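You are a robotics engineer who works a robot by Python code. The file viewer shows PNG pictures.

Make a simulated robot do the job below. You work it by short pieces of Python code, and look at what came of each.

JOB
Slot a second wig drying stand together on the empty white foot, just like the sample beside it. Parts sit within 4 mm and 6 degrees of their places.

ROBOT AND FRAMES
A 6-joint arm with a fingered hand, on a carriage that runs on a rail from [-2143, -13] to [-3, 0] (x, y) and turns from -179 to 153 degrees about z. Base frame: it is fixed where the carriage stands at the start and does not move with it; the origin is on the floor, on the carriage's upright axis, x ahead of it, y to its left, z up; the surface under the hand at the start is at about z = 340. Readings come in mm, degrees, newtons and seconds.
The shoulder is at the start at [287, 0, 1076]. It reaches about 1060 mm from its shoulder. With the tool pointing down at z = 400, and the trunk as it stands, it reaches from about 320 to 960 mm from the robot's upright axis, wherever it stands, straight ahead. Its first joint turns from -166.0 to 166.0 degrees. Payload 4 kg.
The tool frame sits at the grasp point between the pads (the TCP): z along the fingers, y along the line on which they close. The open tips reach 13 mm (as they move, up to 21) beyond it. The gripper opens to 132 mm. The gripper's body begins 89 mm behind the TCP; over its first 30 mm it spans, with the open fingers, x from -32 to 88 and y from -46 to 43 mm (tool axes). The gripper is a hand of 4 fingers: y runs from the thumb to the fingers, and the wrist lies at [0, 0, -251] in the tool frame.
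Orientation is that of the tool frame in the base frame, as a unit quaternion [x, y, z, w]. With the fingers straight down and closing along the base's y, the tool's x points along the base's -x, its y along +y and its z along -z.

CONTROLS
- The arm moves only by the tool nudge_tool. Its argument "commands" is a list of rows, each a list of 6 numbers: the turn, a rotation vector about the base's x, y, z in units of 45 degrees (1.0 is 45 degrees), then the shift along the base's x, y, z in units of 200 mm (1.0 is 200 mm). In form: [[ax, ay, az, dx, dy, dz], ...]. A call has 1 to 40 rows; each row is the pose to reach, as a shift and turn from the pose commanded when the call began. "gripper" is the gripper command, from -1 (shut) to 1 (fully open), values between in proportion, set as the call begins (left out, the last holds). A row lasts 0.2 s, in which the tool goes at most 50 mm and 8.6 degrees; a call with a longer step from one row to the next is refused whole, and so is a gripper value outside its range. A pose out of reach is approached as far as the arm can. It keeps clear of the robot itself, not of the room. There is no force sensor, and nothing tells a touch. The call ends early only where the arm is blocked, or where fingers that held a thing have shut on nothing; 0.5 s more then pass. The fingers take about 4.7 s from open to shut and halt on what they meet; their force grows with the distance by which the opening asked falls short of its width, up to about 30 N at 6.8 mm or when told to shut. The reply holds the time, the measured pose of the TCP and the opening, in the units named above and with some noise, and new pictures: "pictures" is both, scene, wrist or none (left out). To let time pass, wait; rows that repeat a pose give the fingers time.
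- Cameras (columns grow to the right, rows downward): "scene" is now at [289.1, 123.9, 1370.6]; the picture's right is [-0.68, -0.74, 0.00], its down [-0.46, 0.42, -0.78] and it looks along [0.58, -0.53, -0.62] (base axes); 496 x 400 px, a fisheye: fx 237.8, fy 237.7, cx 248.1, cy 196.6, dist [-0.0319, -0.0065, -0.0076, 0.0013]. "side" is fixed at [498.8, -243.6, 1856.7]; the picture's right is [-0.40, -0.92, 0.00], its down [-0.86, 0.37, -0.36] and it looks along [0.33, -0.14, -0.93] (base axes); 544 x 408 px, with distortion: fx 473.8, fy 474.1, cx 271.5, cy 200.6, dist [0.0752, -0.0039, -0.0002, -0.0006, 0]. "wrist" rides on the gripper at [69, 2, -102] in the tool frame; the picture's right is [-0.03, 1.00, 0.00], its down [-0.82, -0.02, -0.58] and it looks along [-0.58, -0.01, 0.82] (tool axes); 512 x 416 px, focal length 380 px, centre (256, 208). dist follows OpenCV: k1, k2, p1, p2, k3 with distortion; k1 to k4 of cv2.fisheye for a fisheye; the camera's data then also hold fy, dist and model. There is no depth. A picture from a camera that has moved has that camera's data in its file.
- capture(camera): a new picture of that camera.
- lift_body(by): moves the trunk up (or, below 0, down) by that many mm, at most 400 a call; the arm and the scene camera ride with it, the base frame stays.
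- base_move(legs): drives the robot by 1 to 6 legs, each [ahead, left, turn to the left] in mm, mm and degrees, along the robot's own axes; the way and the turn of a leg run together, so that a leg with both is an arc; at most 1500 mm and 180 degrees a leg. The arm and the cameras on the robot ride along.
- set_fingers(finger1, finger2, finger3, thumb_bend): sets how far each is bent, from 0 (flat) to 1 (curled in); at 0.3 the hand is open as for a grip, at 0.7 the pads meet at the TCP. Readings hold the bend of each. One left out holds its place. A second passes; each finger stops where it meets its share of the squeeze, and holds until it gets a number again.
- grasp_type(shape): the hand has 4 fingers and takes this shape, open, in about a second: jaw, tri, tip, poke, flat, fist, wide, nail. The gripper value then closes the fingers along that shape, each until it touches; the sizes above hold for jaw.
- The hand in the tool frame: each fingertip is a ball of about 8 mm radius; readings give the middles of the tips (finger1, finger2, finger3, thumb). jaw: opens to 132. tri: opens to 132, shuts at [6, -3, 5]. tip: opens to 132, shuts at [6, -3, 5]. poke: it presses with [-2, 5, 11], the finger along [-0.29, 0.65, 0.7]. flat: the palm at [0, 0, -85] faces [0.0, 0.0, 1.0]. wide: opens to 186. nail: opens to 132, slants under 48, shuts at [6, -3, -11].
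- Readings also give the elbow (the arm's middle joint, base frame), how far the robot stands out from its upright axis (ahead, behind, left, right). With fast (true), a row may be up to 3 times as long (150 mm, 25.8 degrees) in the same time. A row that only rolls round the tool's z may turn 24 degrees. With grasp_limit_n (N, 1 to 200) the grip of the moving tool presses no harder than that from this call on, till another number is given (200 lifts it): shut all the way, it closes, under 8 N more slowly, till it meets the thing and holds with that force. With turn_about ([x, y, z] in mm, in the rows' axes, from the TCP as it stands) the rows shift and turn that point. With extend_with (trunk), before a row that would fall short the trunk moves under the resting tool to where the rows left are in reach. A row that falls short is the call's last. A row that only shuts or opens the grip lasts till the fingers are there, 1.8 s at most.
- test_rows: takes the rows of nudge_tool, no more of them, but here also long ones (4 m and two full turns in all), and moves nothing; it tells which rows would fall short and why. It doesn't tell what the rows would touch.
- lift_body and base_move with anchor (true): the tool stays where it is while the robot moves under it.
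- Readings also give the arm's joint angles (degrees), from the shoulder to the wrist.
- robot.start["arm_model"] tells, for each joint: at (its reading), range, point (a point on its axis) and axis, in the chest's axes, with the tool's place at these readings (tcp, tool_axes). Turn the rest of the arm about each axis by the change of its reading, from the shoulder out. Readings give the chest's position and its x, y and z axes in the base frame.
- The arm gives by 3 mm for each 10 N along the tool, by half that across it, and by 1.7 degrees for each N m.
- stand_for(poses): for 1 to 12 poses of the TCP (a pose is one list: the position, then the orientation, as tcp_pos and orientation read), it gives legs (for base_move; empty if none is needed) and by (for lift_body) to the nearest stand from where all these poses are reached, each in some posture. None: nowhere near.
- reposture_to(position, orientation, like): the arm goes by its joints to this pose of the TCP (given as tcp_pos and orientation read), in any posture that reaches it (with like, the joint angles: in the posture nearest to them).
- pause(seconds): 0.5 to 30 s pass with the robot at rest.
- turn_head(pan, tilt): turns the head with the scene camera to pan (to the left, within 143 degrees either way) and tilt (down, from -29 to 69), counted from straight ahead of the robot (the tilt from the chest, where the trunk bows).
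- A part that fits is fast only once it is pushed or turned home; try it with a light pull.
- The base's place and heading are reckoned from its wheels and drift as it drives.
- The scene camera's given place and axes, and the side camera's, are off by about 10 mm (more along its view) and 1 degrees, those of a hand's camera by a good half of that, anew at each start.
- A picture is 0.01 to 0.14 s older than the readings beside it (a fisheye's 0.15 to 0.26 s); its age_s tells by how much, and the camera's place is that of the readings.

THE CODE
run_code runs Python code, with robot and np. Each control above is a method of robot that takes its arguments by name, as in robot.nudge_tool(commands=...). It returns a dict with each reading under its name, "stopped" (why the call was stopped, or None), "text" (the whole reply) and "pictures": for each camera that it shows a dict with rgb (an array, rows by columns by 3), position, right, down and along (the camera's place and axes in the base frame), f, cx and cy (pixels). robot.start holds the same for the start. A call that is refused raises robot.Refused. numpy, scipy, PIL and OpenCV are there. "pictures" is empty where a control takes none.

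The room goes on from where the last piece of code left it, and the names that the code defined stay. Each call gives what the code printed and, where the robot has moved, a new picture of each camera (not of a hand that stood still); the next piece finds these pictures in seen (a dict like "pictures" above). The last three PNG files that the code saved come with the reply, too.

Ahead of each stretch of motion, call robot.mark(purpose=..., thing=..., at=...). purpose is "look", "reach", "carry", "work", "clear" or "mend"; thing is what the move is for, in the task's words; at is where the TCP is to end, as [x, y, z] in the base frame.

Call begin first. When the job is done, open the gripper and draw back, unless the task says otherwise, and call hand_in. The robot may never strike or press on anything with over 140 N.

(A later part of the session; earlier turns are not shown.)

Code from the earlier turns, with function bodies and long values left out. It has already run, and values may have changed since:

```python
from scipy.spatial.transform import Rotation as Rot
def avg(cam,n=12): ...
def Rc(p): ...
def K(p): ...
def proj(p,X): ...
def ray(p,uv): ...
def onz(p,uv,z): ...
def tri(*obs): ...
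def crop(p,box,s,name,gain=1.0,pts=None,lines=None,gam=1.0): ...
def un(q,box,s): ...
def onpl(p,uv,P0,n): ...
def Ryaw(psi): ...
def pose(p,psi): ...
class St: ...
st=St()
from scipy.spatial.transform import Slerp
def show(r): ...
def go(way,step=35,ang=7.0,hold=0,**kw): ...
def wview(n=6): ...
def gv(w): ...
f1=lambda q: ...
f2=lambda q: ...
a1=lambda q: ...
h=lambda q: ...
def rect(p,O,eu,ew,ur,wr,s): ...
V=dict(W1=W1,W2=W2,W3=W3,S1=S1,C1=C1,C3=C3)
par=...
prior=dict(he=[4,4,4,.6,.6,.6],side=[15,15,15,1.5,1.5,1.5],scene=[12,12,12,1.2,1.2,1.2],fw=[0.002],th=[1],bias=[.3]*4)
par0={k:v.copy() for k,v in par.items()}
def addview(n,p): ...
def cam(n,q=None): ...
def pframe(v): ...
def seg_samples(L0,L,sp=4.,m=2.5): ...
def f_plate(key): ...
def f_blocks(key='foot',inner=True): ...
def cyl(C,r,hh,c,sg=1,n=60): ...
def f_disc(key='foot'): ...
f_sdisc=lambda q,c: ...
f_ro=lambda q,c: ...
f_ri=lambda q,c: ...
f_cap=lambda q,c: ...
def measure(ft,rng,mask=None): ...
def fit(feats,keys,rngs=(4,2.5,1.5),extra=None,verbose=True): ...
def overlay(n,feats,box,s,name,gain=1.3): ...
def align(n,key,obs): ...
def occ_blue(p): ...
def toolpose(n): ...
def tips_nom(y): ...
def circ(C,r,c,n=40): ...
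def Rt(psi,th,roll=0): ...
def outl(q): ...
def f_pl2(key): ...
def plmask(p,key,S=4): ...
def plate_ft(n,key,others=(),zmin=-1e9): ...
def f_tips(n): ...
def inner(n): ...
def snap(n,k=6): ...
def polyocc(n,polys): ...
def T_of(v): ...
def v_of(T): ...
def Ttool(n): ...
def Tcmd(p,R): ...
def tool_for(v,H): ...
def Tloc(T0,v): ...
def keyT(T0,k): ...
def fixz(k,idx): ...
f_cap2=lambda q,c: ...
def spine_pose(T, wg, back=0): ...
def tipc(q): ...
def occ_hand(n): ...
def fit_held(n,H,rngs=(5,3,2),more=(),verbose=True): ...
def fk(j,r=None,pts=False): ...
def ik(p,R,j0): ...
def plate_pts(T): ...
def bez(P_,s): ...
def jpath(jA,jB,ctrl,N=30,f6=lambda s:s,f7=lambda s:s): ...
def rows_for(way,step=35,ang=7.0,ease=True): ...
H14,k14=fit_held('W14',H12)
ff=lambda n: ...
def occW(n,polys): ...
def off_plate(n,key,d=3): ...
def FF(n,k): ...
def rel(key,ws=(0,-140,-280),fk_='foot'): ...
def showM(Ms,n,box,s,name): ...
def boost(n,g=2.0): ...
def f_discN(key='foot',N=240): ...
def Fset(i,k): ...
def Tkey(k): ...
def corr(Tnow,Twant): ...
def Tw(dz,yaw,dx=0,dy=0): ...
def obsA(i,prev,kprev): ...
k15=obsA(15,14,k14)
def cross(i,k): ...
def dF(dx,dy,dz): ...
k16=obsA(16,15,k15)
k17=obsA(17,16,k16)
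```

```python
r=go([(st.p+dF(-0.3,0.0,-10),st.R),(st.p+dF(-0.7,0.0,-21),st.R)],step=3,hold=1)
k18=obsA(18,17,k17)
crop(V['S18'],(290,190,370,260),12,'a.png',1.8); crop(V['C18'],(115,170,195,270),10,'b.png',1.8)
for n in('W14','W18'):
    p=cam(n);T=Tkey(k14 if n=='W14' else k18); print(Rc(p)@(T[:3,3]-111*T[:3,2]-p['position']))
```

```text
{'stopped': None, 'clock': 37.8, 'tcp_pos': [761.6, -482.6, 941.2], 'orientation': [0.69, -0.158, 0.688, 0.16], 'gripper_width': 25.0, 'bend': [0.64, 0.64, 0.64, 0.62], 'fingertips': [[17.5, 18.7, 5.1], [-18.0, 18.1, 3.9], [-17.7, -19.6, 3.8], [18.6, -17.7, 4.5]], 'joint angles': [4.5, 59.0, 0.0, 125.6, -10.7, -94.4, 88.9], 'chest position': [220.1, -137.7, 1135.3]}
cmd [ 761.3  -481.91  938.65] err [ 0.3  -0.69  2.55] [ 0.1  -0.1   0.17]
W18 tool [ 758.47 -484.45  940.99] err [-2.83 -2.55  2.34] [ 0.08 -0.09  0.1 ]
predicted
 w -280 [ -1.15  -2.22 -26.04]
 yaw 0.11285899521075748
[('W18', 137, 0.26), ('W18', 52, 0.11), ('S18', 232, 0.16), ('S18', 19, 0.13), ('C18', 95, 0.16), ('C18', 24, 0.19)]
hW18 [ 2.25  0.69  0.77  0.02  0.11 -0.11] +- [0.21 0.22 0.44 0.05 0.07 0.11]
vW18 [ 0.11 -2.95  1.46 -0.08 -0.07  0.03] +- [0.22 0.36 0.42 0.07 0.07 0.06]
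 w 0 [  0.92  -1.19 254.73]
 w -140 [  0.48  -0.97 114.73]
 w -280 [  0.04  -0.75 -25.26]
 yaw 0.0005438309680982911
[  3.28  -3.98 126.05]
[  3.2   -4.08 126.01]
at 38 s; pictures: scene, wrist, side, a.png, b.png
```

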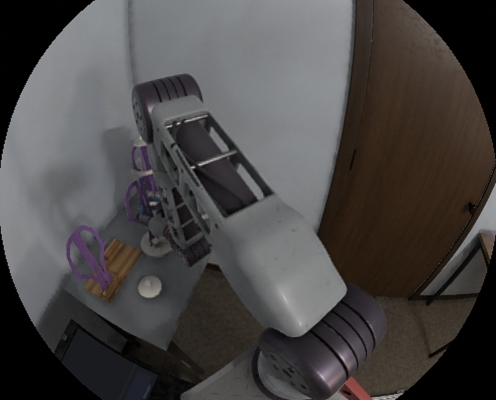

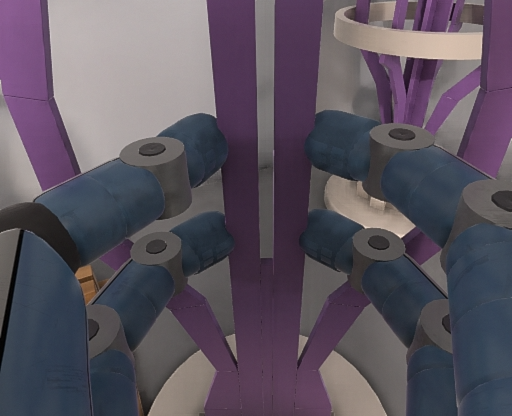

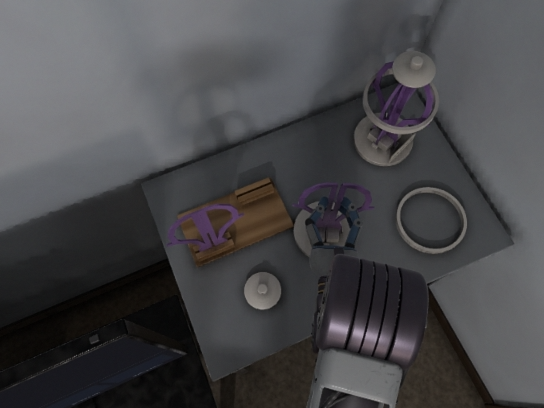

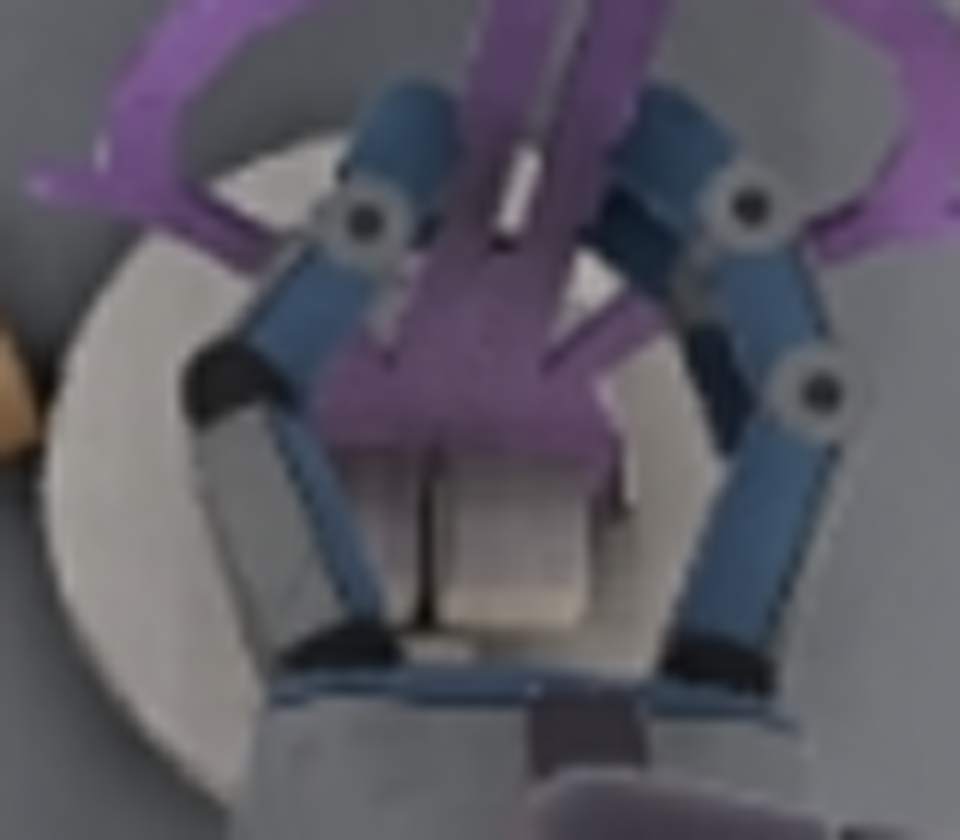

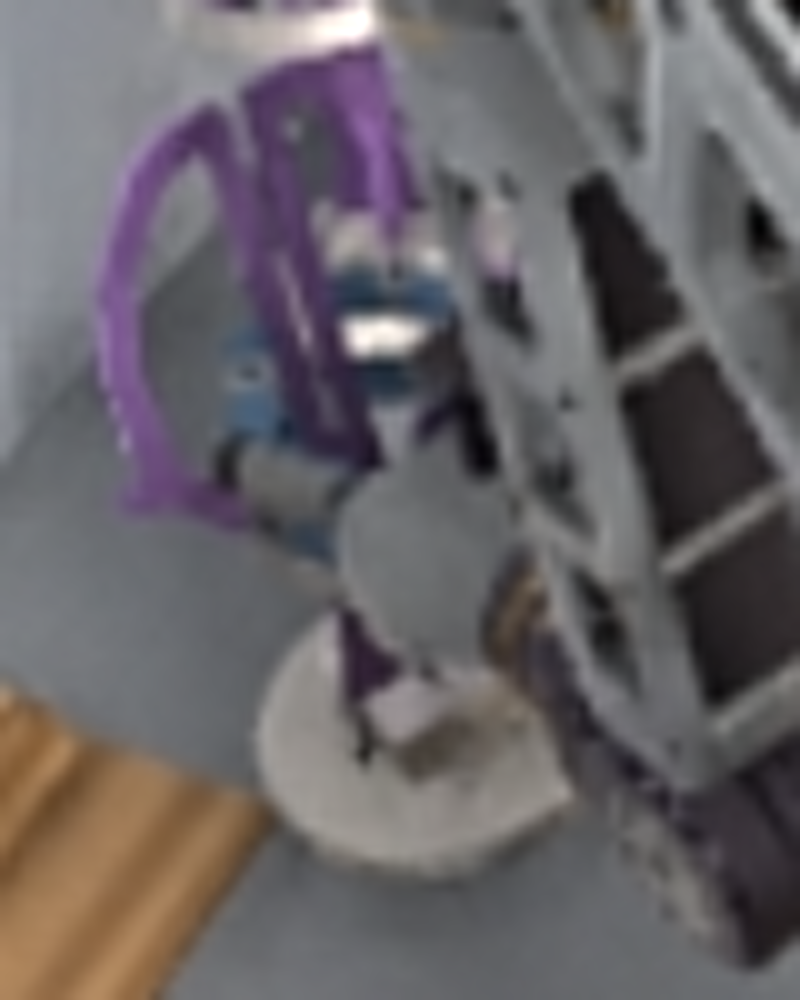

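```python
par['sring']=np.array([928,-728,953.]); par['scap']=np.array([928,-728,1056.])
f_sro=lambda q,c:cyl(q['sring'],q['rdim'][0],q['rdim'][2],c,n=90)
f_sri=lambda q,c:cyl(q['sring'],q['rdim'][1],q['rdim'][2],c,-1,n=90)
f_scap=lambda q,c:cyl(q['scap'],q['cap'][3],0,c,n=60)
FS=[(n,f,'L') for n in('W1','W2','W3','S1') for f in(f_sro,f_sri)]
fit(FS,['sring'],(4,2,1.5))
fit([('S1',f_scap,'L'),('W2',f_scap,'L')],['scap'],(5,3,1.5))
print('tab top of mine',Tkey(k18)[2,3]-115.3,'sample ring bottom',par['sring'][2]-par['rdim'][2])
overlay('W2',FS+[('W2',f_scap,'L')],(250,220,400,416),6,'a.png');overlay('S1',FS+[('S1',f_scap,'L')],(340,40,450,175),8,'b.png'); crop(V['W14'],(310,0,512,280),4,'c.png',1.2)
```

```text
[('W1', 32, 0.09), ('W1', 24, 0.17), ('W2', 45, 0.09), ('W2', 14, 0.07), ('W3', 29, 0.09), ('W3', 20, 0.07), ('S1', 37, 0.12), ('S1', 22, 0.14)]
sring [ 927.87 -727.29  954.09] +- [0.24 0.34 0.3 ]
[('S1', 35, 0.32), ('W2', 20, 0.19)]
scap [ 929.27 -729.2  1052.63] +- [0.52 0.81 0.69]
tab top of mine 937.781214935311 sample ring bottom 938.4408262333845
at 38 s; pictures: a.png, b.png, c.png
```

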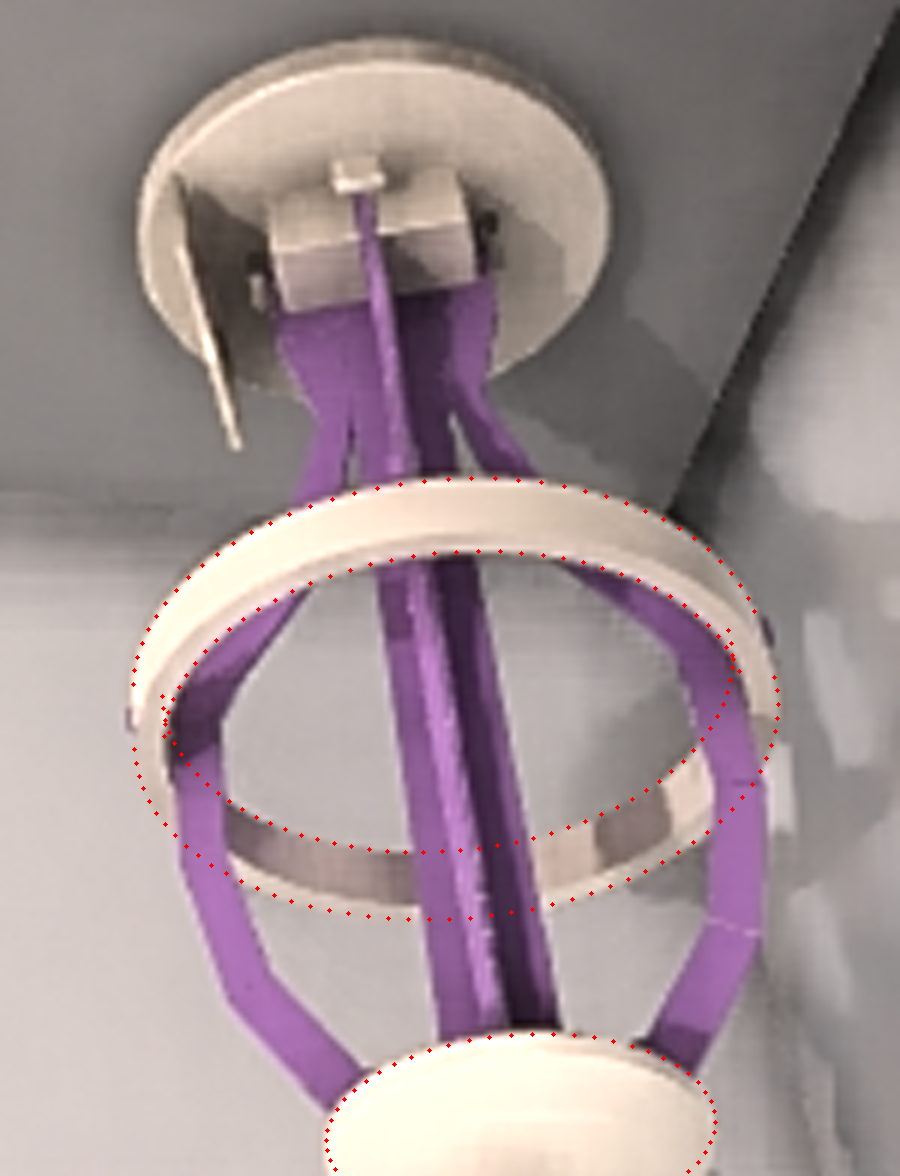

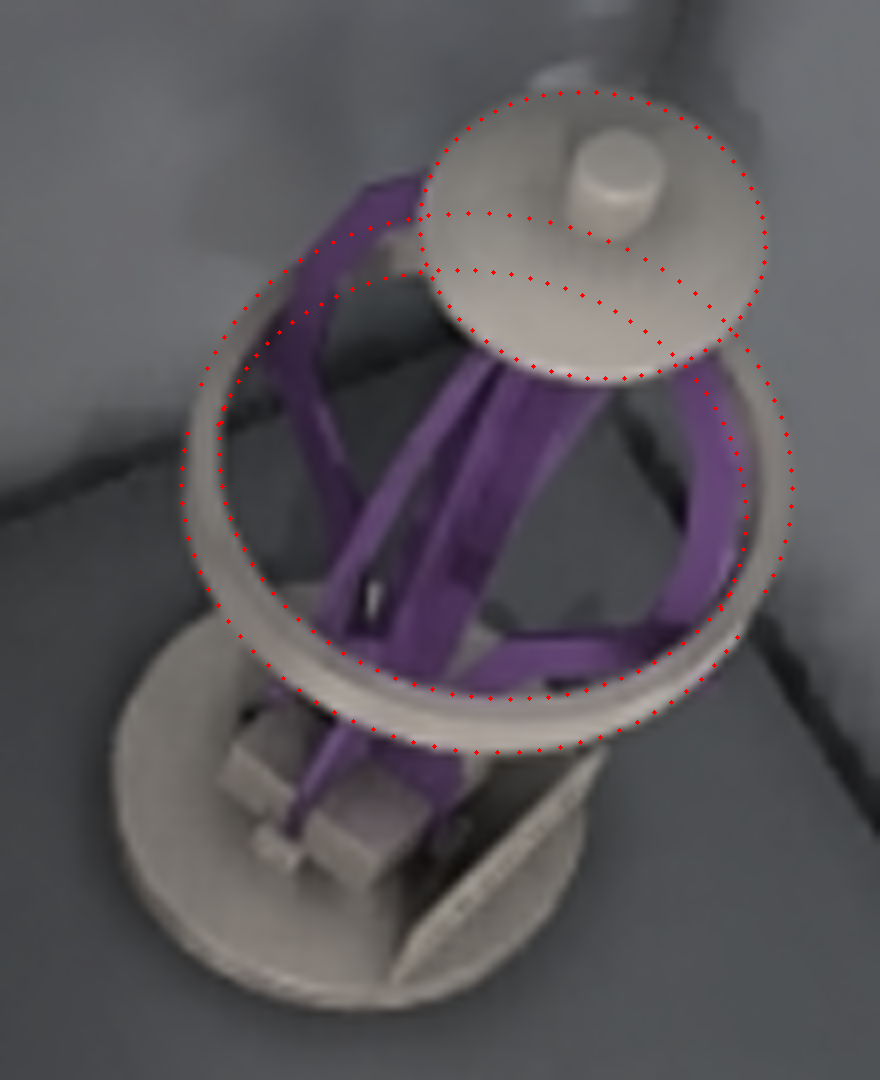

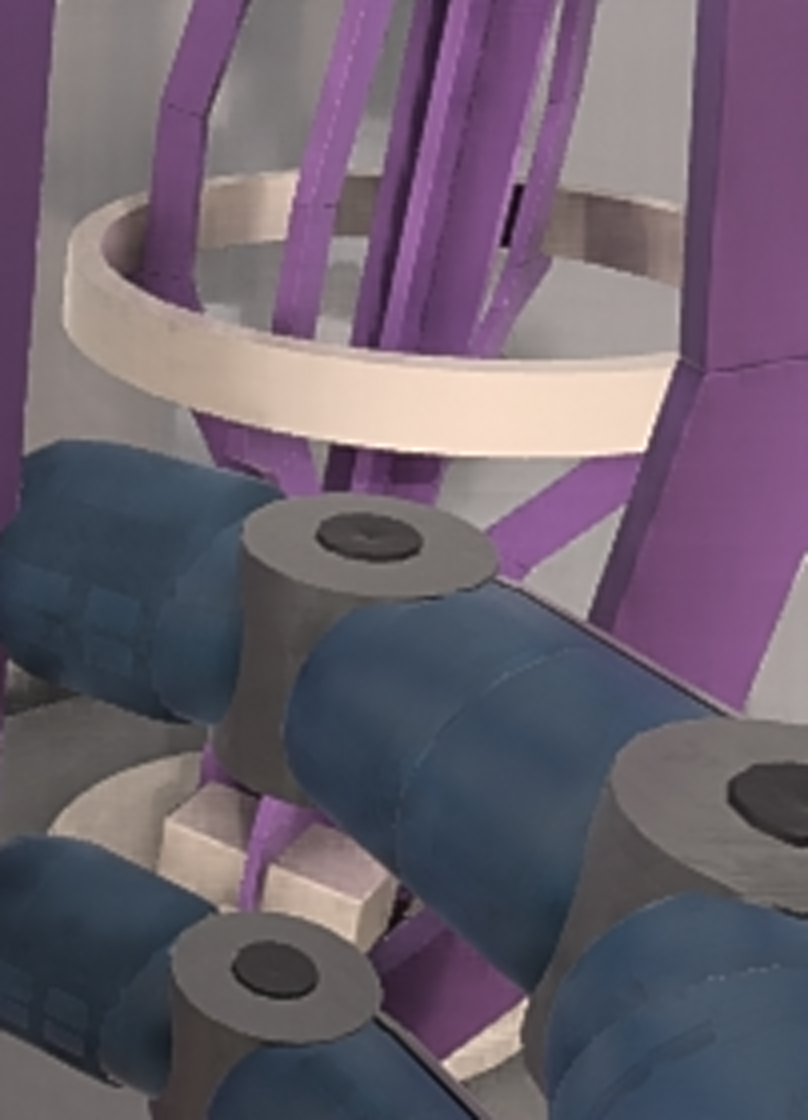

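```python
robot.mark(purpose="clear",thing="purple plate with the slot at the top",at=[float(x) for x in st.p+dF(-45,0,5)])
r=go([(st.p+dF(0,0.3,2.6),st.R)],step=3,hold=3,gripper=gv(38))
r=go([(st.p+dF(-45,0,3),st.R)],step=15)
snap('W19'); occ_hand('W19'); addview('S19',avg('side',16)); addview('C19',avg('scene')); boost('S19'); boost('C19',1.5); par['vC19']=par['vC9'].copy()
par['vW19']=np.array([0.6,-2.6,0.7,0,0,0]); par0['vW19']=par['vW19'].copy(); prior['vW19']=[1.5,1.5,1.5,.12,.12,.12]
TA0=Tw(-25.6,180); kA=keyT(TA0,'A19')
overlay('W19',[plate_ft('W19',kA),('W19',f_disc(),'L'),('W19',f_blocks(),'L')],(0,0,512,416),2,'a.png');overlay('S19',[plate_ft('S19',kA),('S19',f_disc(),'L')],(270,140,390,275),8,'b.png')
```

```text
{'stopped': None, 'clock': 39.1, 'tcp_pos': [761.6, -482.5, 941.4], 'orientation': [0.691, -0.158, 0.687, 0.159], 'gripper_width': 38.5, 'bend': [0.58, 0.58, 0.58, 0.58], 'fingertips': [[18.1, 28.4, 5.3], [-17.7, 26.9, 4.7], [-18.6, -27.3, 5.7], [18.7, -27.5, 4.9]], 'joint angles': [4.5, 58.8, 0.0, 125.7, -10.6, -94.1, 89.0], 'chest position': [220.3, -137.9, 1135.2]}
cmd [ 761.43 -481.64  941.25] err [ 0.17 -0.86  0.15] [0.21 0.04 0.25]
{'stopped': None, 'clock': 40.5, 'tcp_pos': [721.8, -462.5, 943.5], 'orientation': [0.692, -0.159, 0.686, 0.16], 'gripper_width': 37.5, 'bend': [0.58, 0.58, 0.58, 0.58], 'fingertips': [[18.1, 27.1, 6.1], [-18.9, 26.9, 6.7], [-18.0, -27.3, 6.5], [18.7, -27.5, 4.9]], 'joint angles': [5.8, 58.6, 0.0, 132.6, -12.1, -100.5, 87.5], 'chest position': [220.3, -137.9, 1135.2]}
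cmd [ 720.91 -462.06  944.25] err [ 0.89 -0.44 -0.75] [0.25 0.2  0.09]
W19 tool [ 718.82 -463.46  945.51] err [-2.09 -1.4   1.26] [0.23 0.07 0.17]
at 40 s; pictures: scene, wrist, side, a.png, b.png
```

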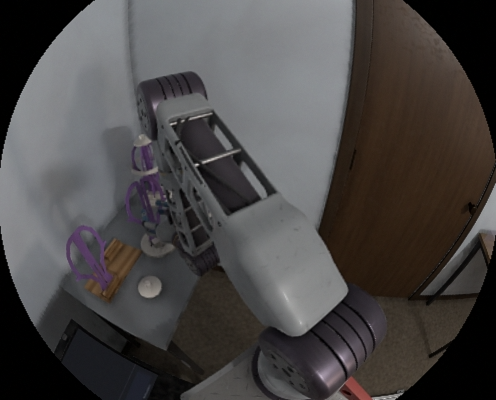

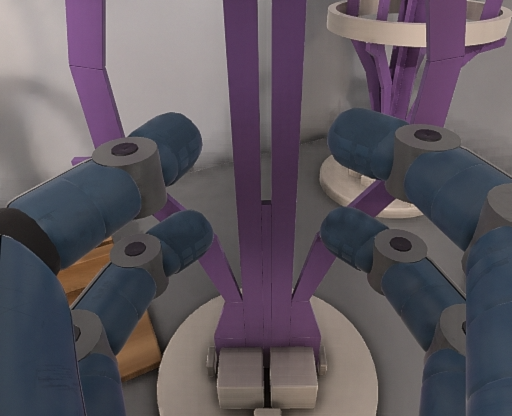

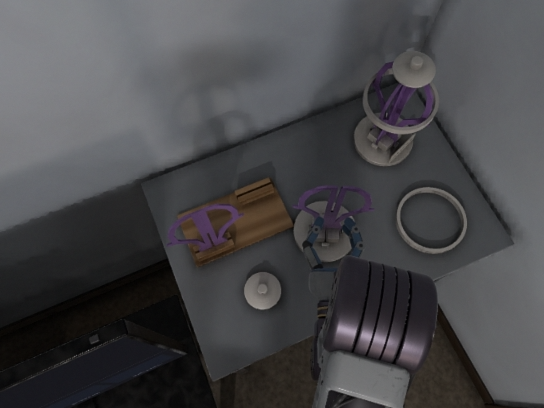

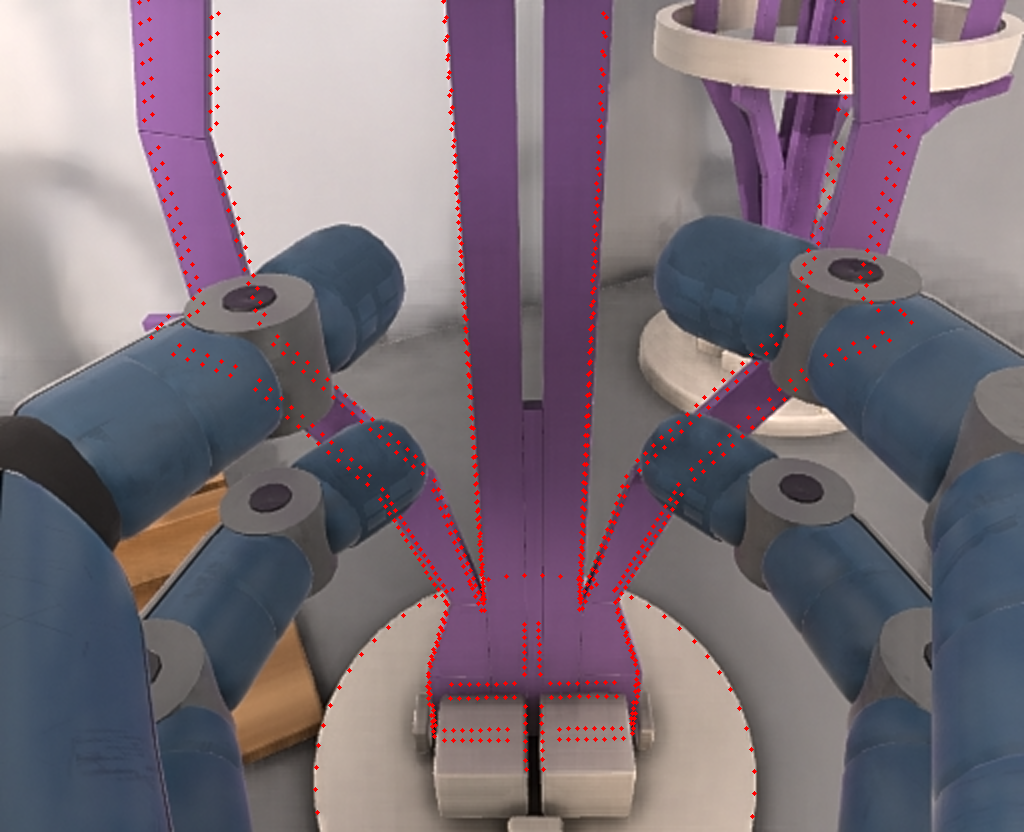

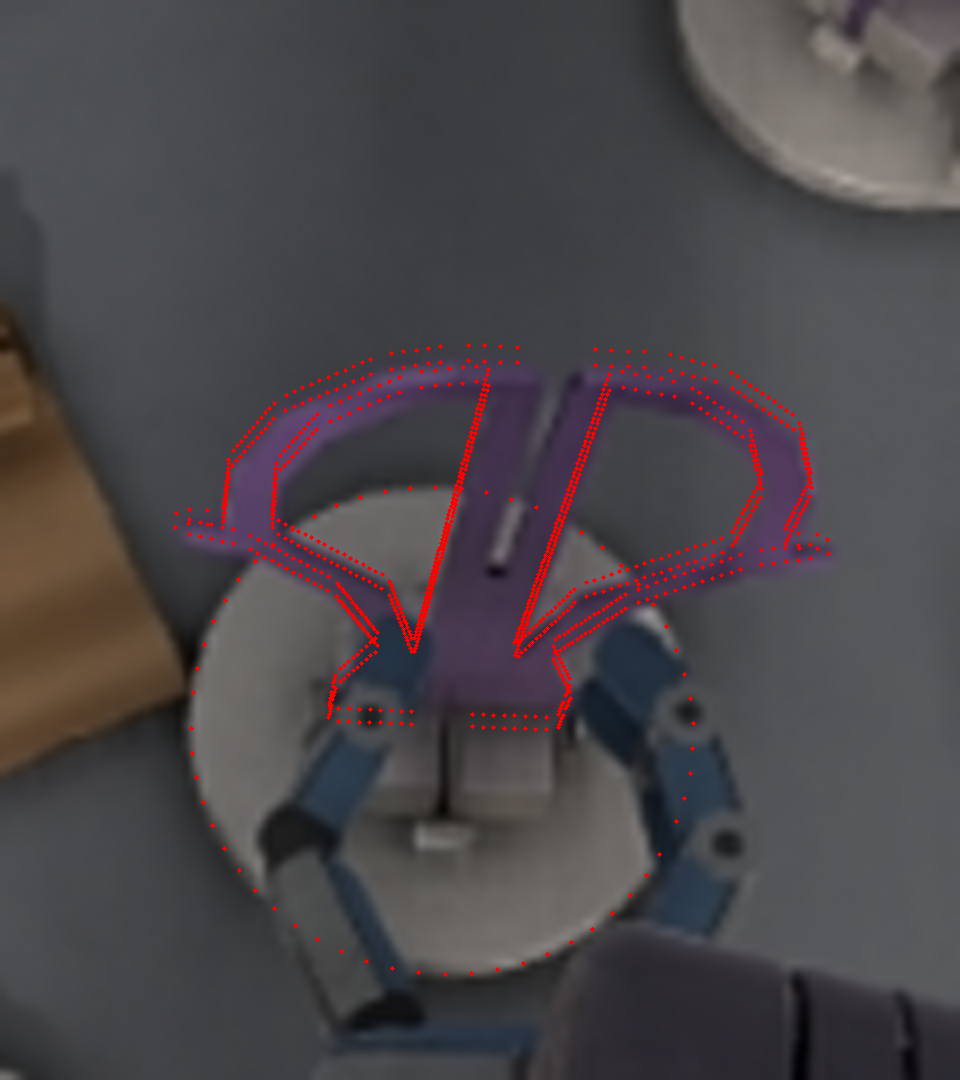

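```python
Z180=np.diag([-1,-1,1,1.]); TB0=T_of(par['B'])@Z180
pB,RB=spine_pose(TB0,-66); pB1,_=spine_pose(TB0,-66,35)
robot.mark(purpose="reach",thing="purple plate with the slot at the bottom",at=[float(x) for x in pB])
Rm=Slerp([0,1],Rot.concatenate([st.R,RB]))
r=go([((735,-350,965),Rm(.5)),((762,-250,982),RB),(pB1,RB)],step=35,gripper=gv(40))
snap('W20'); occ_hand('W20'); addview('S20',avg('side',20)); boost('S20'); prior['vW20']=[2,2,2,.15,.15,.15]
kB=keyT(TB0,'B20')
fit([plate_ft('W20',kB,zmin=800)],['vW20'],(6,3,1.5))
fit([plate_ft('S20',kA,zmin=802)],['A19'],(4,2),extra=lambda q:q['A19'][2:3]*2)
occW('W19',[[(0,195),(90,150),(130,125),(180,105),(208,135),(170,195),(218,220),(205,255),(110,330),(100,416),(0,416)],[(322,0),(512,0),(512,416),(420,416),(400,310),(316,240),(316,150)]])
fit([plate_ft('S20',kA,zmin=802),plate_ft('W19',kA,zmin=800),('W19',f_discN(),'L',off_plate('W19',kA))],['A19','vW19'],(4,2,1.5)); rel(kA)
overlay('W20',[plate_ft('W20',kB)],(0,0,512,416),2,'a.png')
```

```text
{'stopped': None, 'clock': 42.7, 'tcp_pos': [779.8, -226.4, 983.4], 'orientation': [0.698, 0.0, 0.716, -0.001], 'gripper_width': 39.4, 'bend': [0.58, 0.58, 0.58, 0.58], 'fingertips': [[17.9, 28.6, 6.5], [-17.8, 27.5, 5.2], [-17.4, -28.4, 5.2], [19.1, -28.5, 5.0]], 'joint angles': [-16.0, 54.2, 0.0, 139.0, -16.6, -104.1, 86.4], 'chest position': [220.2, -138.0, 1135.2]}
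cmd [ 781.6  -225.63  980.94] err [-1.8  -0.77  2.46] [ 0.02  0.02 -0.21]
W20 tool [ 778.83 -228.06  983.22] err [-2.77 -2.43  2.28] [ 0.12  0.02 -0.33]
[('W20', 289, 0.23)]
vW20 [-0.08  0.71  0.83 -0.01 -0.05 -0.01] +- [0.24 0.32 0.08 0.08 0.07 0.06]
[('S20', 378, 0.16)]
A19 [-4.78  1.36 -0.12 -0.49 -0.91 -0.36] +- [0.26 0.3  0.49 0.13 0.1  0.16]
[('S20', 380, 0.16), ('W19', 197, 0.24), ('W19', 107, 0.08)]
A19 [-4.97  1.36  0.11 -0.46 -1.01 -0.15] +- [0.18 0.19 0.33 0.05 0.08 0.13]
vW19 [ 0.61 -0.71  2.    0.02  0.07  0.1 ] +- [0.31 0.34 0.23 0.07 0.09 0.07]
 w 0 [ -5.07  -0.93 254.51]
 w -140 [ -2.35  -0.88 114.54]
 w -280 [  0.38  -0.82 -25.44]
 yaw -0.15029328968186917
at 43 s; pictures: scene, wrist, side, a.png
```

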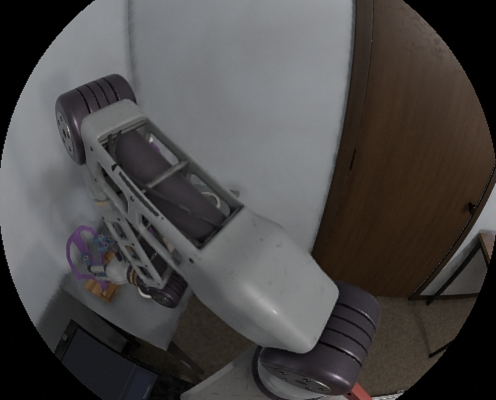

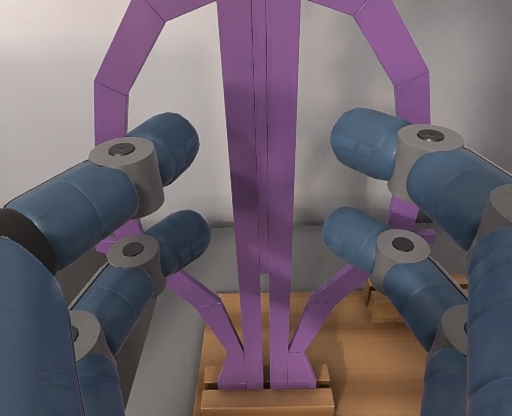

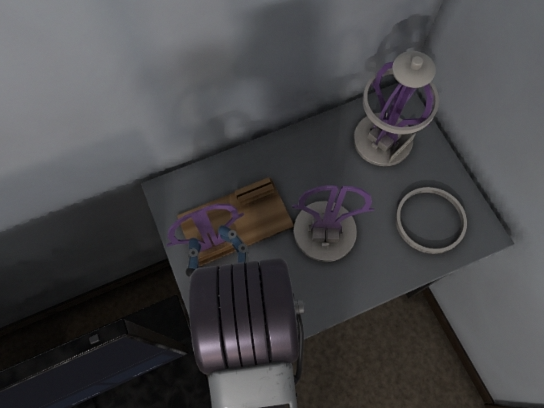

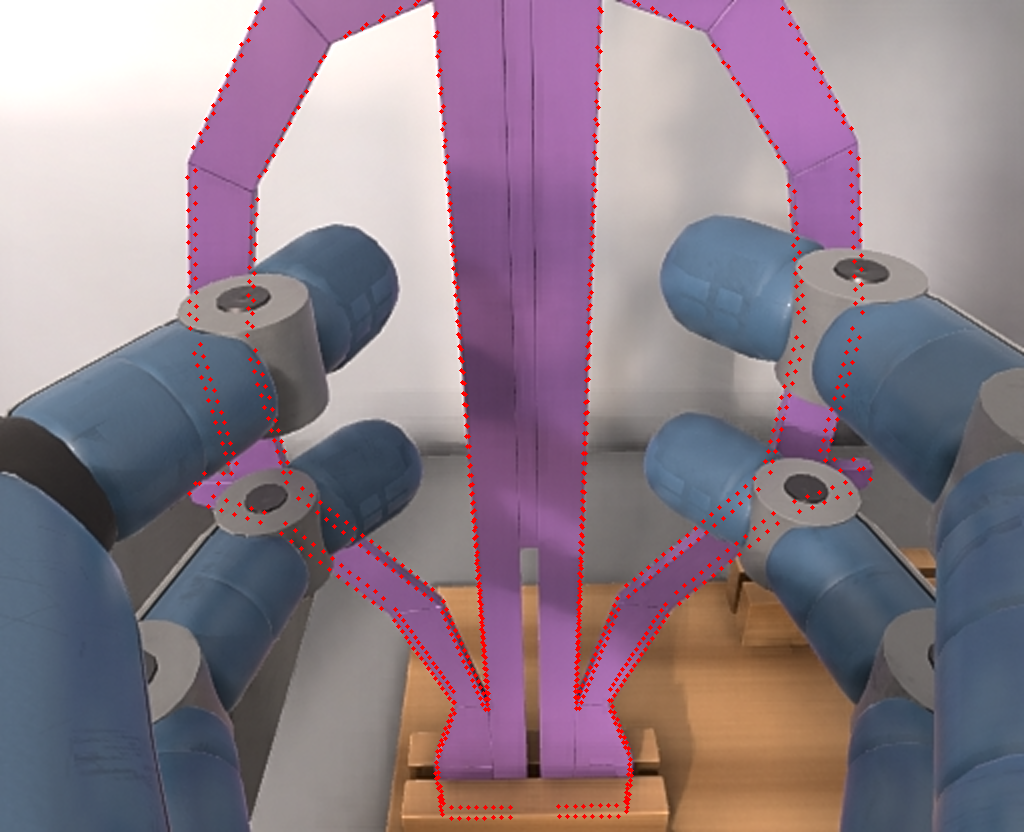

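```python
def Tcam(p):
    T=np.eye(4);T[:3,:3]=Rc(p).T;T[:3,3]=p['position'];return T
def Ttrue(n): return Tcam(cam(n))@np.linalg.inv(Tcam(cam(n,dict(par,**{'v'+n:np.zeros(6)}))))@Ttool(n)
Tn=Ttrue('W20'); print(Tn[:3,3])
want=Tcmd(pB+RB.apply([0,1.1,1.3]),RB)
p_,R_=corr(Tn,want); print(p_)
r=go([(p_,R_)],step=10,gripper=gv(35))
snap('W21'); occ_hand('W21')
H21,k21=fit_held('W21',np.linalg.inv(want)@TB0); print(H21@[0,0,-48,1],H21@[0,0,-84,1],H21@[0,14,-66,1])
```

```text
[ 779.12 -227.85  982.16]
[ 820.37 -224.33  980.65]
{'stopped': None, 'clock': 44.2, 'tcp_pos': [820.9, -225.2, 982.1], 'orientation': [0.698, 0.003, 0.716, -0.004], 'gripper_width': 34.5, 'bend': [0.6, 0.6, 0.6, 0.6], 'fingertips': [[17.5, 24.3, 5.2], [-18.3, 24.6, 5.3], [-18.1, -24.4, 5.2], [18.9, -24.9, 4.9]], 'joint angles': [-17.7, 54.1, 0.0, 133.0, -15.1, -98.3, 88.3], 'chest position': [220.3, -137.9, 1135.2]}
cmd [ 820.37 -224.33  980.65] err [ 0.53 -0.87  1.45] [ 0.16  0.05 -0.  ]
W21 tool [ 818.59 -226.14  981.43] err [-1.77 -1.81  0.78] [ 0.24 -0.02 -0.08]
[('W21', 274, 0.24)]
hW21 [-2.15  0.22  1.08 -0.21 -0.07 -0.26] +- [0.15 0.05 0.07 0.03 0.07 0.07]
[19.14 -1.16  1.13  1.  ] [-16.86  -1.02   1.17   1.  ] [ 1.19 12.91  1.09  1.  ]
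at 44 s; pictures: scene, wrist, side
```

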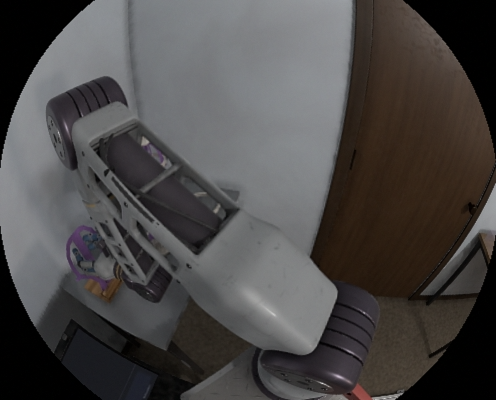

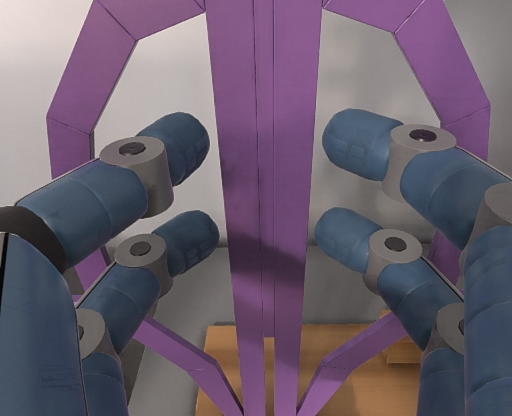

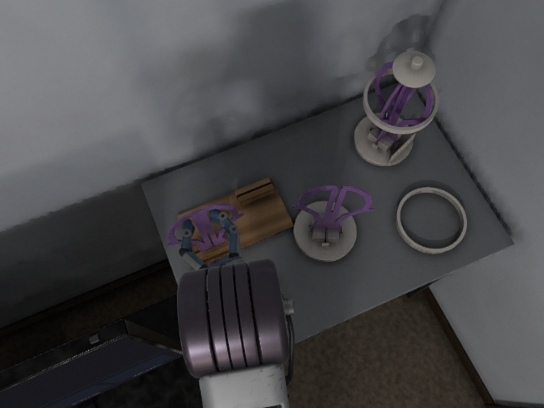

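```python
r=go([(st.p+[-1.8,0,0],st.R)],gripper=-1,hold=4)
snap('W22'); occ_hand('W22')
H22,k22=fit_held('W22',H21); print(H22@[0,0,-48,1],H22@[0,0,-84,1],H22@[0,14,-66,1])
# plan the carry
fx,fy,fz,fa=par['foot']
TBt=Tw(254.5+15,90,-4.5,-0.9)@np.linalg.inv(H22); pT,RT=TBt[:3,3],Rot.from_matrix(TBt[:3,:3]); print(pT,RT.as_matrix()[:,2])
Tup=T_of([826.3,-225.3,1048+12,0,0,180.3])@np.linalg.inv(H22); pU,RU=corr(Tcmd(*tool_for(v_of(TB0),H22)),Tup); print(pU)
Rm=Slerp([0,1],Rot.concatenate([RU,RT])); Apts=plate_pts(Tkey(kA)); j=np.array(st.last['joint angles'])
wayB=[(bez([pU+[0,0,35],pU+[0,0,200],(810,-330,1300),(772,-450,1300),pT],s),Rm(s)) for s in np.linspace(0,1,17)]
for p,R in wayB+[(pT-[0,0,150],RT),(pT-[0,0,295],RT)]:
    j,e=ik(p,R,j); X=plate_pts(Tcmd(p,R)@H22); print(p.round(),j.round(),round(e,2),'dA',np.linalg.norm(X[:,None]-Apts,axis=2).min().round(),fk(j,pts=True)[1][[3,5]].round().ravel())
rows,_=rows_for([(pU,RU)]+wayB,30,7); print(len(rows),robot.test_rows(commands=rows)['text'])
```

```text
{'stopped': None, 'clock': 45.6, 'tcp_pos': [830.9, -223.3, 981.3], 'orientation': [0.696, 0.006, 0.718, -0.005], 'gripper_width': 15.4, 'bend': [0.73, 0.72, 0.73, 0.66], 'fingertips': [[18.3, 4.1, -0.4], [-17.5, 6.2, -0.2], [-18.5, -4.6, -0.5], [19.3, -8.1, 0.8]], 'joint angles': [-18.0, 53.9, 0.0, 131.6, -15.1, -97.0, 88.5], 'chest position': [220.6, -137.4, 1135.1]}
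cmd [ 818.57 -224.33  980.65] err [12.33  1.03  0.65] [-0.01 -0.28  0.32]
W22 tool [ 829.55 -225.03  981.45] err [10.99 -0.7   0.8 ] [-0.03 -0.25  0.31]
[('W22', 49, 0.11)]
hW22 [-11.47  -1.59  -0.43   0.05   0.77   1.79] +- [3.37 0.52 0.51 0.12 0.53 3.36]
[ 19.07   0.17 -11.     1.  ] [-16.93   0.24 -11.44   1.  ] [  1.09  14.2  -10.85   1.  ]
[ 753.83 -493.23 1280.92] [-0.46 -0.89  0.01]
[ 823.74 -224.19  992.76]
[ 824. -224. 1028.] [-18.  45.   0. 136. -15. -91.  90.] 0.0 dA 110.0 [ 540. -219. 1404.  572. -227. 1028.]
[ 823. -227. 1068.] [-22.  39.   0. 138.  -3. -87.  90.] 0.0 dA 116.0 [ 513. -187. 1440.  574. -197. 1067.]
[ 822. -233. 1104.] [-27.  33.   0. 139.   9. -82.  89.] 0.0 dA 121.0 [ 483. -163. 1470.  579. -172. 1104.]
[ 821. -244. 1138.] [-30.  28.   0. 138.  20. -76.  85.] 0.0 dA 130.0 [ 454. -147. 1491.  587. -152. 1137.]
[ 818. -258. 1169.] [-32.  24.   0. 136.  31. -73.  80.] 0.0 dA 128.0 [ 430. -137. 1506.  598. -137. 1168.]
[ 815. -275. 1195.] [-34.  21.   0. 133.  41. -70.  73.] 0.0 dA 123.0 [ 413. -132. 1515.  612. -126. 1194.]
[ 811. -294. 1219.] [-34.  20.   0. 129.  50. -69.  67.] 0.0 dA 112.0 [ 403. -130. 1520.  629. -121. 1217.]
[ 806. -315. 1239.] [-34.  19.   0. 125.  58. -70.  60.] 0.0 dA 101.0 [ 399. -130. 1522.  648. -120. 1237.]
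[ 801. -337. 1255.] [-34.  20.   0. 121.  66. -72.  55.] 0.0 dA 90.0 [ 402. -132. 1520.  669. -123. 1253.]
[ 796. -360. 1268.] [-33.  21.   0. 117.  72. -75.  50.] 0.0 dA 79.0 [ 410. -135. 1517.  692. -131. 1266.]
[ 790. -383. 1278.] [-31.  23.   0. 112.  77. -78.  46.] 0.0 dA 70.0 [ 421. -139. 1511.  716. -142. 1275.]
[ 783. -405. 1284.] [-30.  25.   0. 107.  82. -82.  42.] 0.0 dA 57.0 [ 435. -146. 1503.  742. -157. 1282.]
[ 777. -427. 1288.] [-28.  28.   0. 102.  86. -86.  39.] 0.0 dA 45.0 [ 452. -154. 1492.  767. -176. 1285.]
[ 771. -447. 1289.] [-26.  31.   0.  96.  89. -90.  37.] 0.0 dA 33.0 [ 470. -163. 1479.  793. -197. 1286.]
[ 764. -465. 1288.] [-24.  34.   0.  90.  92. -94.  34.] 0.0 dA 25.0 [ 489. -174. 1464.  819. -220. 1285.]
[ 759. -481. 1285.] [-22.  38.   0.  84.  95. -99.  32.] 0.0 dA 21.0 [ 508. -187. 1445.  844. -244. 1282.]
[ 754. -493. 1281.] [ -21.   42.    0.   77.   97. -104.   30.] 0.0 dA 21.0 [ 527. -200. 1424.  869. -270. 1278.]
[ 754. -493. 1131.] [ -21.   53.    0.   81.  101. -102.   45.] 0.0 dA 46.0 [ 576. -210. 1359.  869. -270. 1128.]
[ 754. -493.  986.] [ -21.   67.    0.   76.  102. -100.   55.] 0.0 dA 12.0 [ 619. -219. 1262.  869. -270.  983.]
21 every row is in reach
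fingertips at the last pose, as now bent (base frame): [[751.0, -491.0, 1299.0], [749.0, -492.0, 1263.0], [758.0, -495.0, 1263.0], [761.0, -498.0, 1300.0]]
at 46 s; pictures: scene, wrist, side
```

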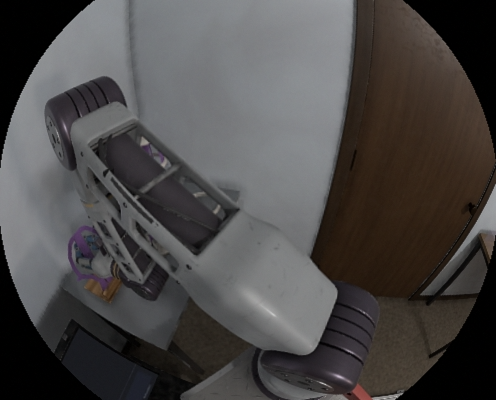

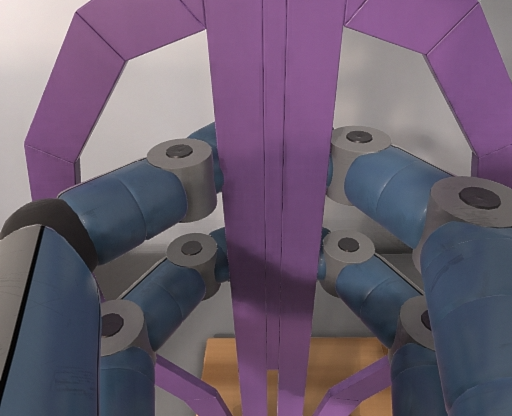

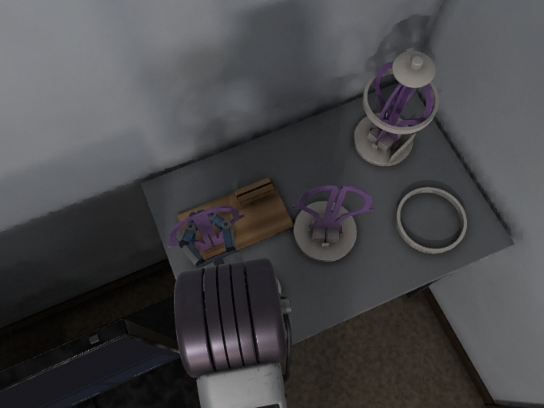

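```python
robot.mark(purpose="mend",thing="purple plate with the slot at the bottom",at=[float(x) for x in st.p+[-2.6,0,0]])
r=go([(st.p,st.R)],gripper=gv(38),hold=4)
r=go([(st.p+[-2.6,0,0],st.R)],hold=1)
snap('W23'); occ_hand('W23')
H23,k23=fit_held('W23',np.linalg.inv(want)@TB0,(8,5,2)); print(H23@[0,0,-48,1],H23@[0,0,-84,1],H23@[0,14,-66,1])
overlay('W23',[plate_ft('W23',k23)],(0,0,512,416),2,'a.png')
```

```text
{'stopped': None, 'clock': 47.3, 'tcp_pos': [818.3, -226.7, 979.3], 'orientation': [0.698, 0.003, 0.716, -0.004], 'gripper_width': 37.4, 'bend': [0.58, 0.58, 0.58, 0.59], 'fingertips': [[17.2, 27.8, 6.0], [-18.1, 26.0, 5.2], [-19.4, -27.6, 4.9], [17.5, -26.8, 4.6]], 'joint angles': [-17.6, 54.1, 0.0, 133.2, -15.2, -98.5, 88.2], 'chest position': [219.1, -136.7, 1135.9]}
cmd [ 818.57 -224.33  980.65] err [-0.27 -2.37 -1.35] [ 0.16  0.05 -0.  ]
{'stopped': None, 'clock': 48.0, 'tcp_pos': [814.1, -224.9, 980.7], 'orientation': [0.698, 0.002, 0.716, -0.004], 'gripper_width': 37.4, 'bend': [0.58, 0.58, 0.58, 0.59], 'fingertips': [[17.2, 27.8, 6.0], [-18.1, 26.0, 5.2], [-19.4, -27.6, 4.9], [17.5, -26.8, 4.6]], 'joint angles': [-17.6, 54.1, 0.0, 133.6, -15.3, -98.9, 88.1], 'chest position': [219.0, -136.7, 1135.9]}
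cmd [ 815.97 -224.33  980.65] err [-1.87 -0.57  0.05] [ 0.24  0.05 -0.08]
W23 tool [ 813.89 -226.59  980.02] err [-2.08 -2.26 -0.63] [ 0.24 -0.01 -0.11]
[('W23', 282, 0.23)]
hW23 [-2.27 -0.15  1.24 -0.17 -0.95 -0.26] +- [0.14 0.05 0.06 0.02 0.06 0.07]
[19.31 -0.82  1.76  1.  ] [-16.69  -0.7    2.36   1.  ] [ 1.35 13.24  2.    1.  ]
at 48 s; pictures: scene, wrist, side, a.png
```

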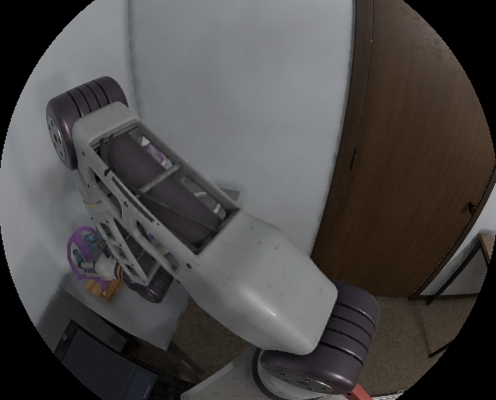

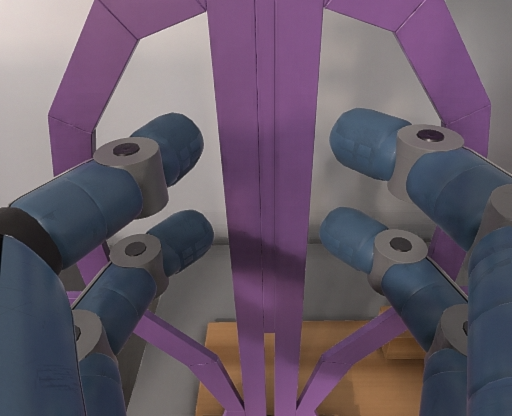

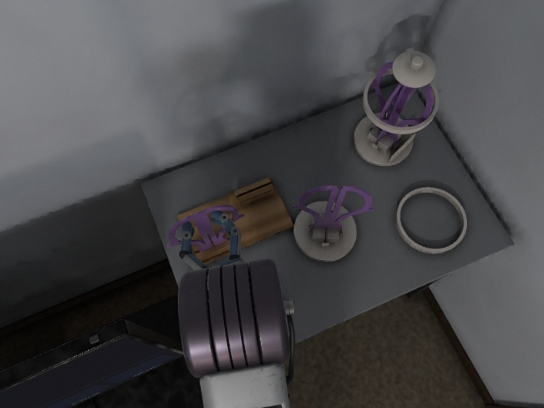

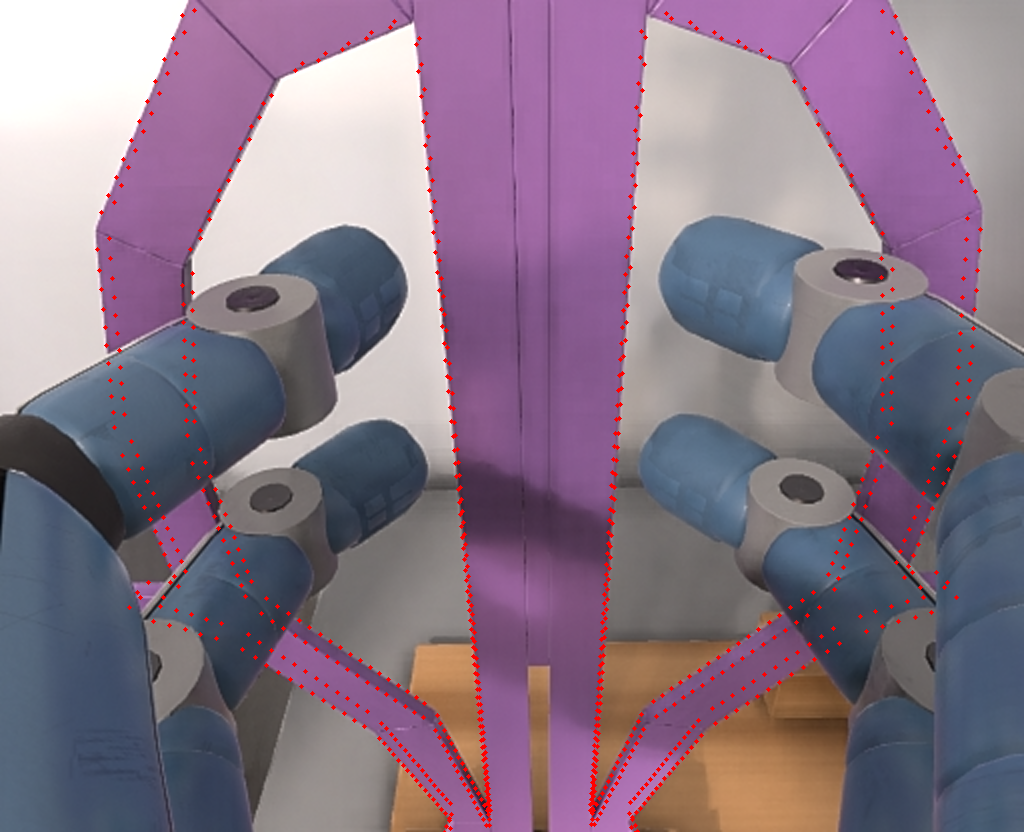

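```python
Tn=Ttool('W23'); pB,RB=spine_pose(Tn@H23,-67); want=Tcmd(pB+RB.apply([0,1.1,-0.5]),RB)
r=go([corr(Tn,want)],hold=1,gripper=gv(33.5))
snap('W24'); occ_hand('W24')
H24,k24=fit_held('W24',np.linalg.inv(want)@Tn@H23,(6,3,2)); print(H24@[0,0,-49,1],H24@[0,0,-85,1],H24@[0,14,-66,1])
S=avg('side',10); crop(np.hstack([V['S1']['rgbf'][170:275,160:305],S['rgbf'][170:275,160:305]]),(0,0,290,105),5,'a.png',1.6)
```

```text
{'stopped': None, 'clock': 48.8, 'tcp_pos': [813.2, -226.7, 981.2], 'orientation': [0.692, 0.002, 0.722, 0.0], 'gripper_width': 32.9, 'bend': [0.6, 0.6, 0.6, 0.6], 'fingertips': [[17.9, 25.5, 4.2], [-18.3, 25.2, 5.1], [-17.9, -24.0, 5.4], [17.7, -23.5, 4.7]], 'joint angles': [-17.5, 54.7, 0.0, 133.8, -15.0, -100.7, 87.6], 'chest position': [219.1, -136.7, 1135.9]}
cmd [ 813.04 -224.68  980.83] err [ 0.16 -2.02  0.37] [ 0.09  0.02 -0.14]
W24 tool [ 812.21 -227.61  980.9 ] err [-0.82 -2.93  0.07] [ 0.14 -0.04 -0.24]
[('W24', 279, 0.23)]
hW24 [ 0.93  0.69 -0.2   0.08  0.11  0.19] +- [0.16 0.05 0.07 0.03 0.07 0.08]
[17.76 -1.87  5.83  1.  ] [-18.24  -1.93   5.76   1.  ] [ 0.74 12.1   5.84  1.  ]
at 49 s; pictures: scene, wrist, side, a.png
```

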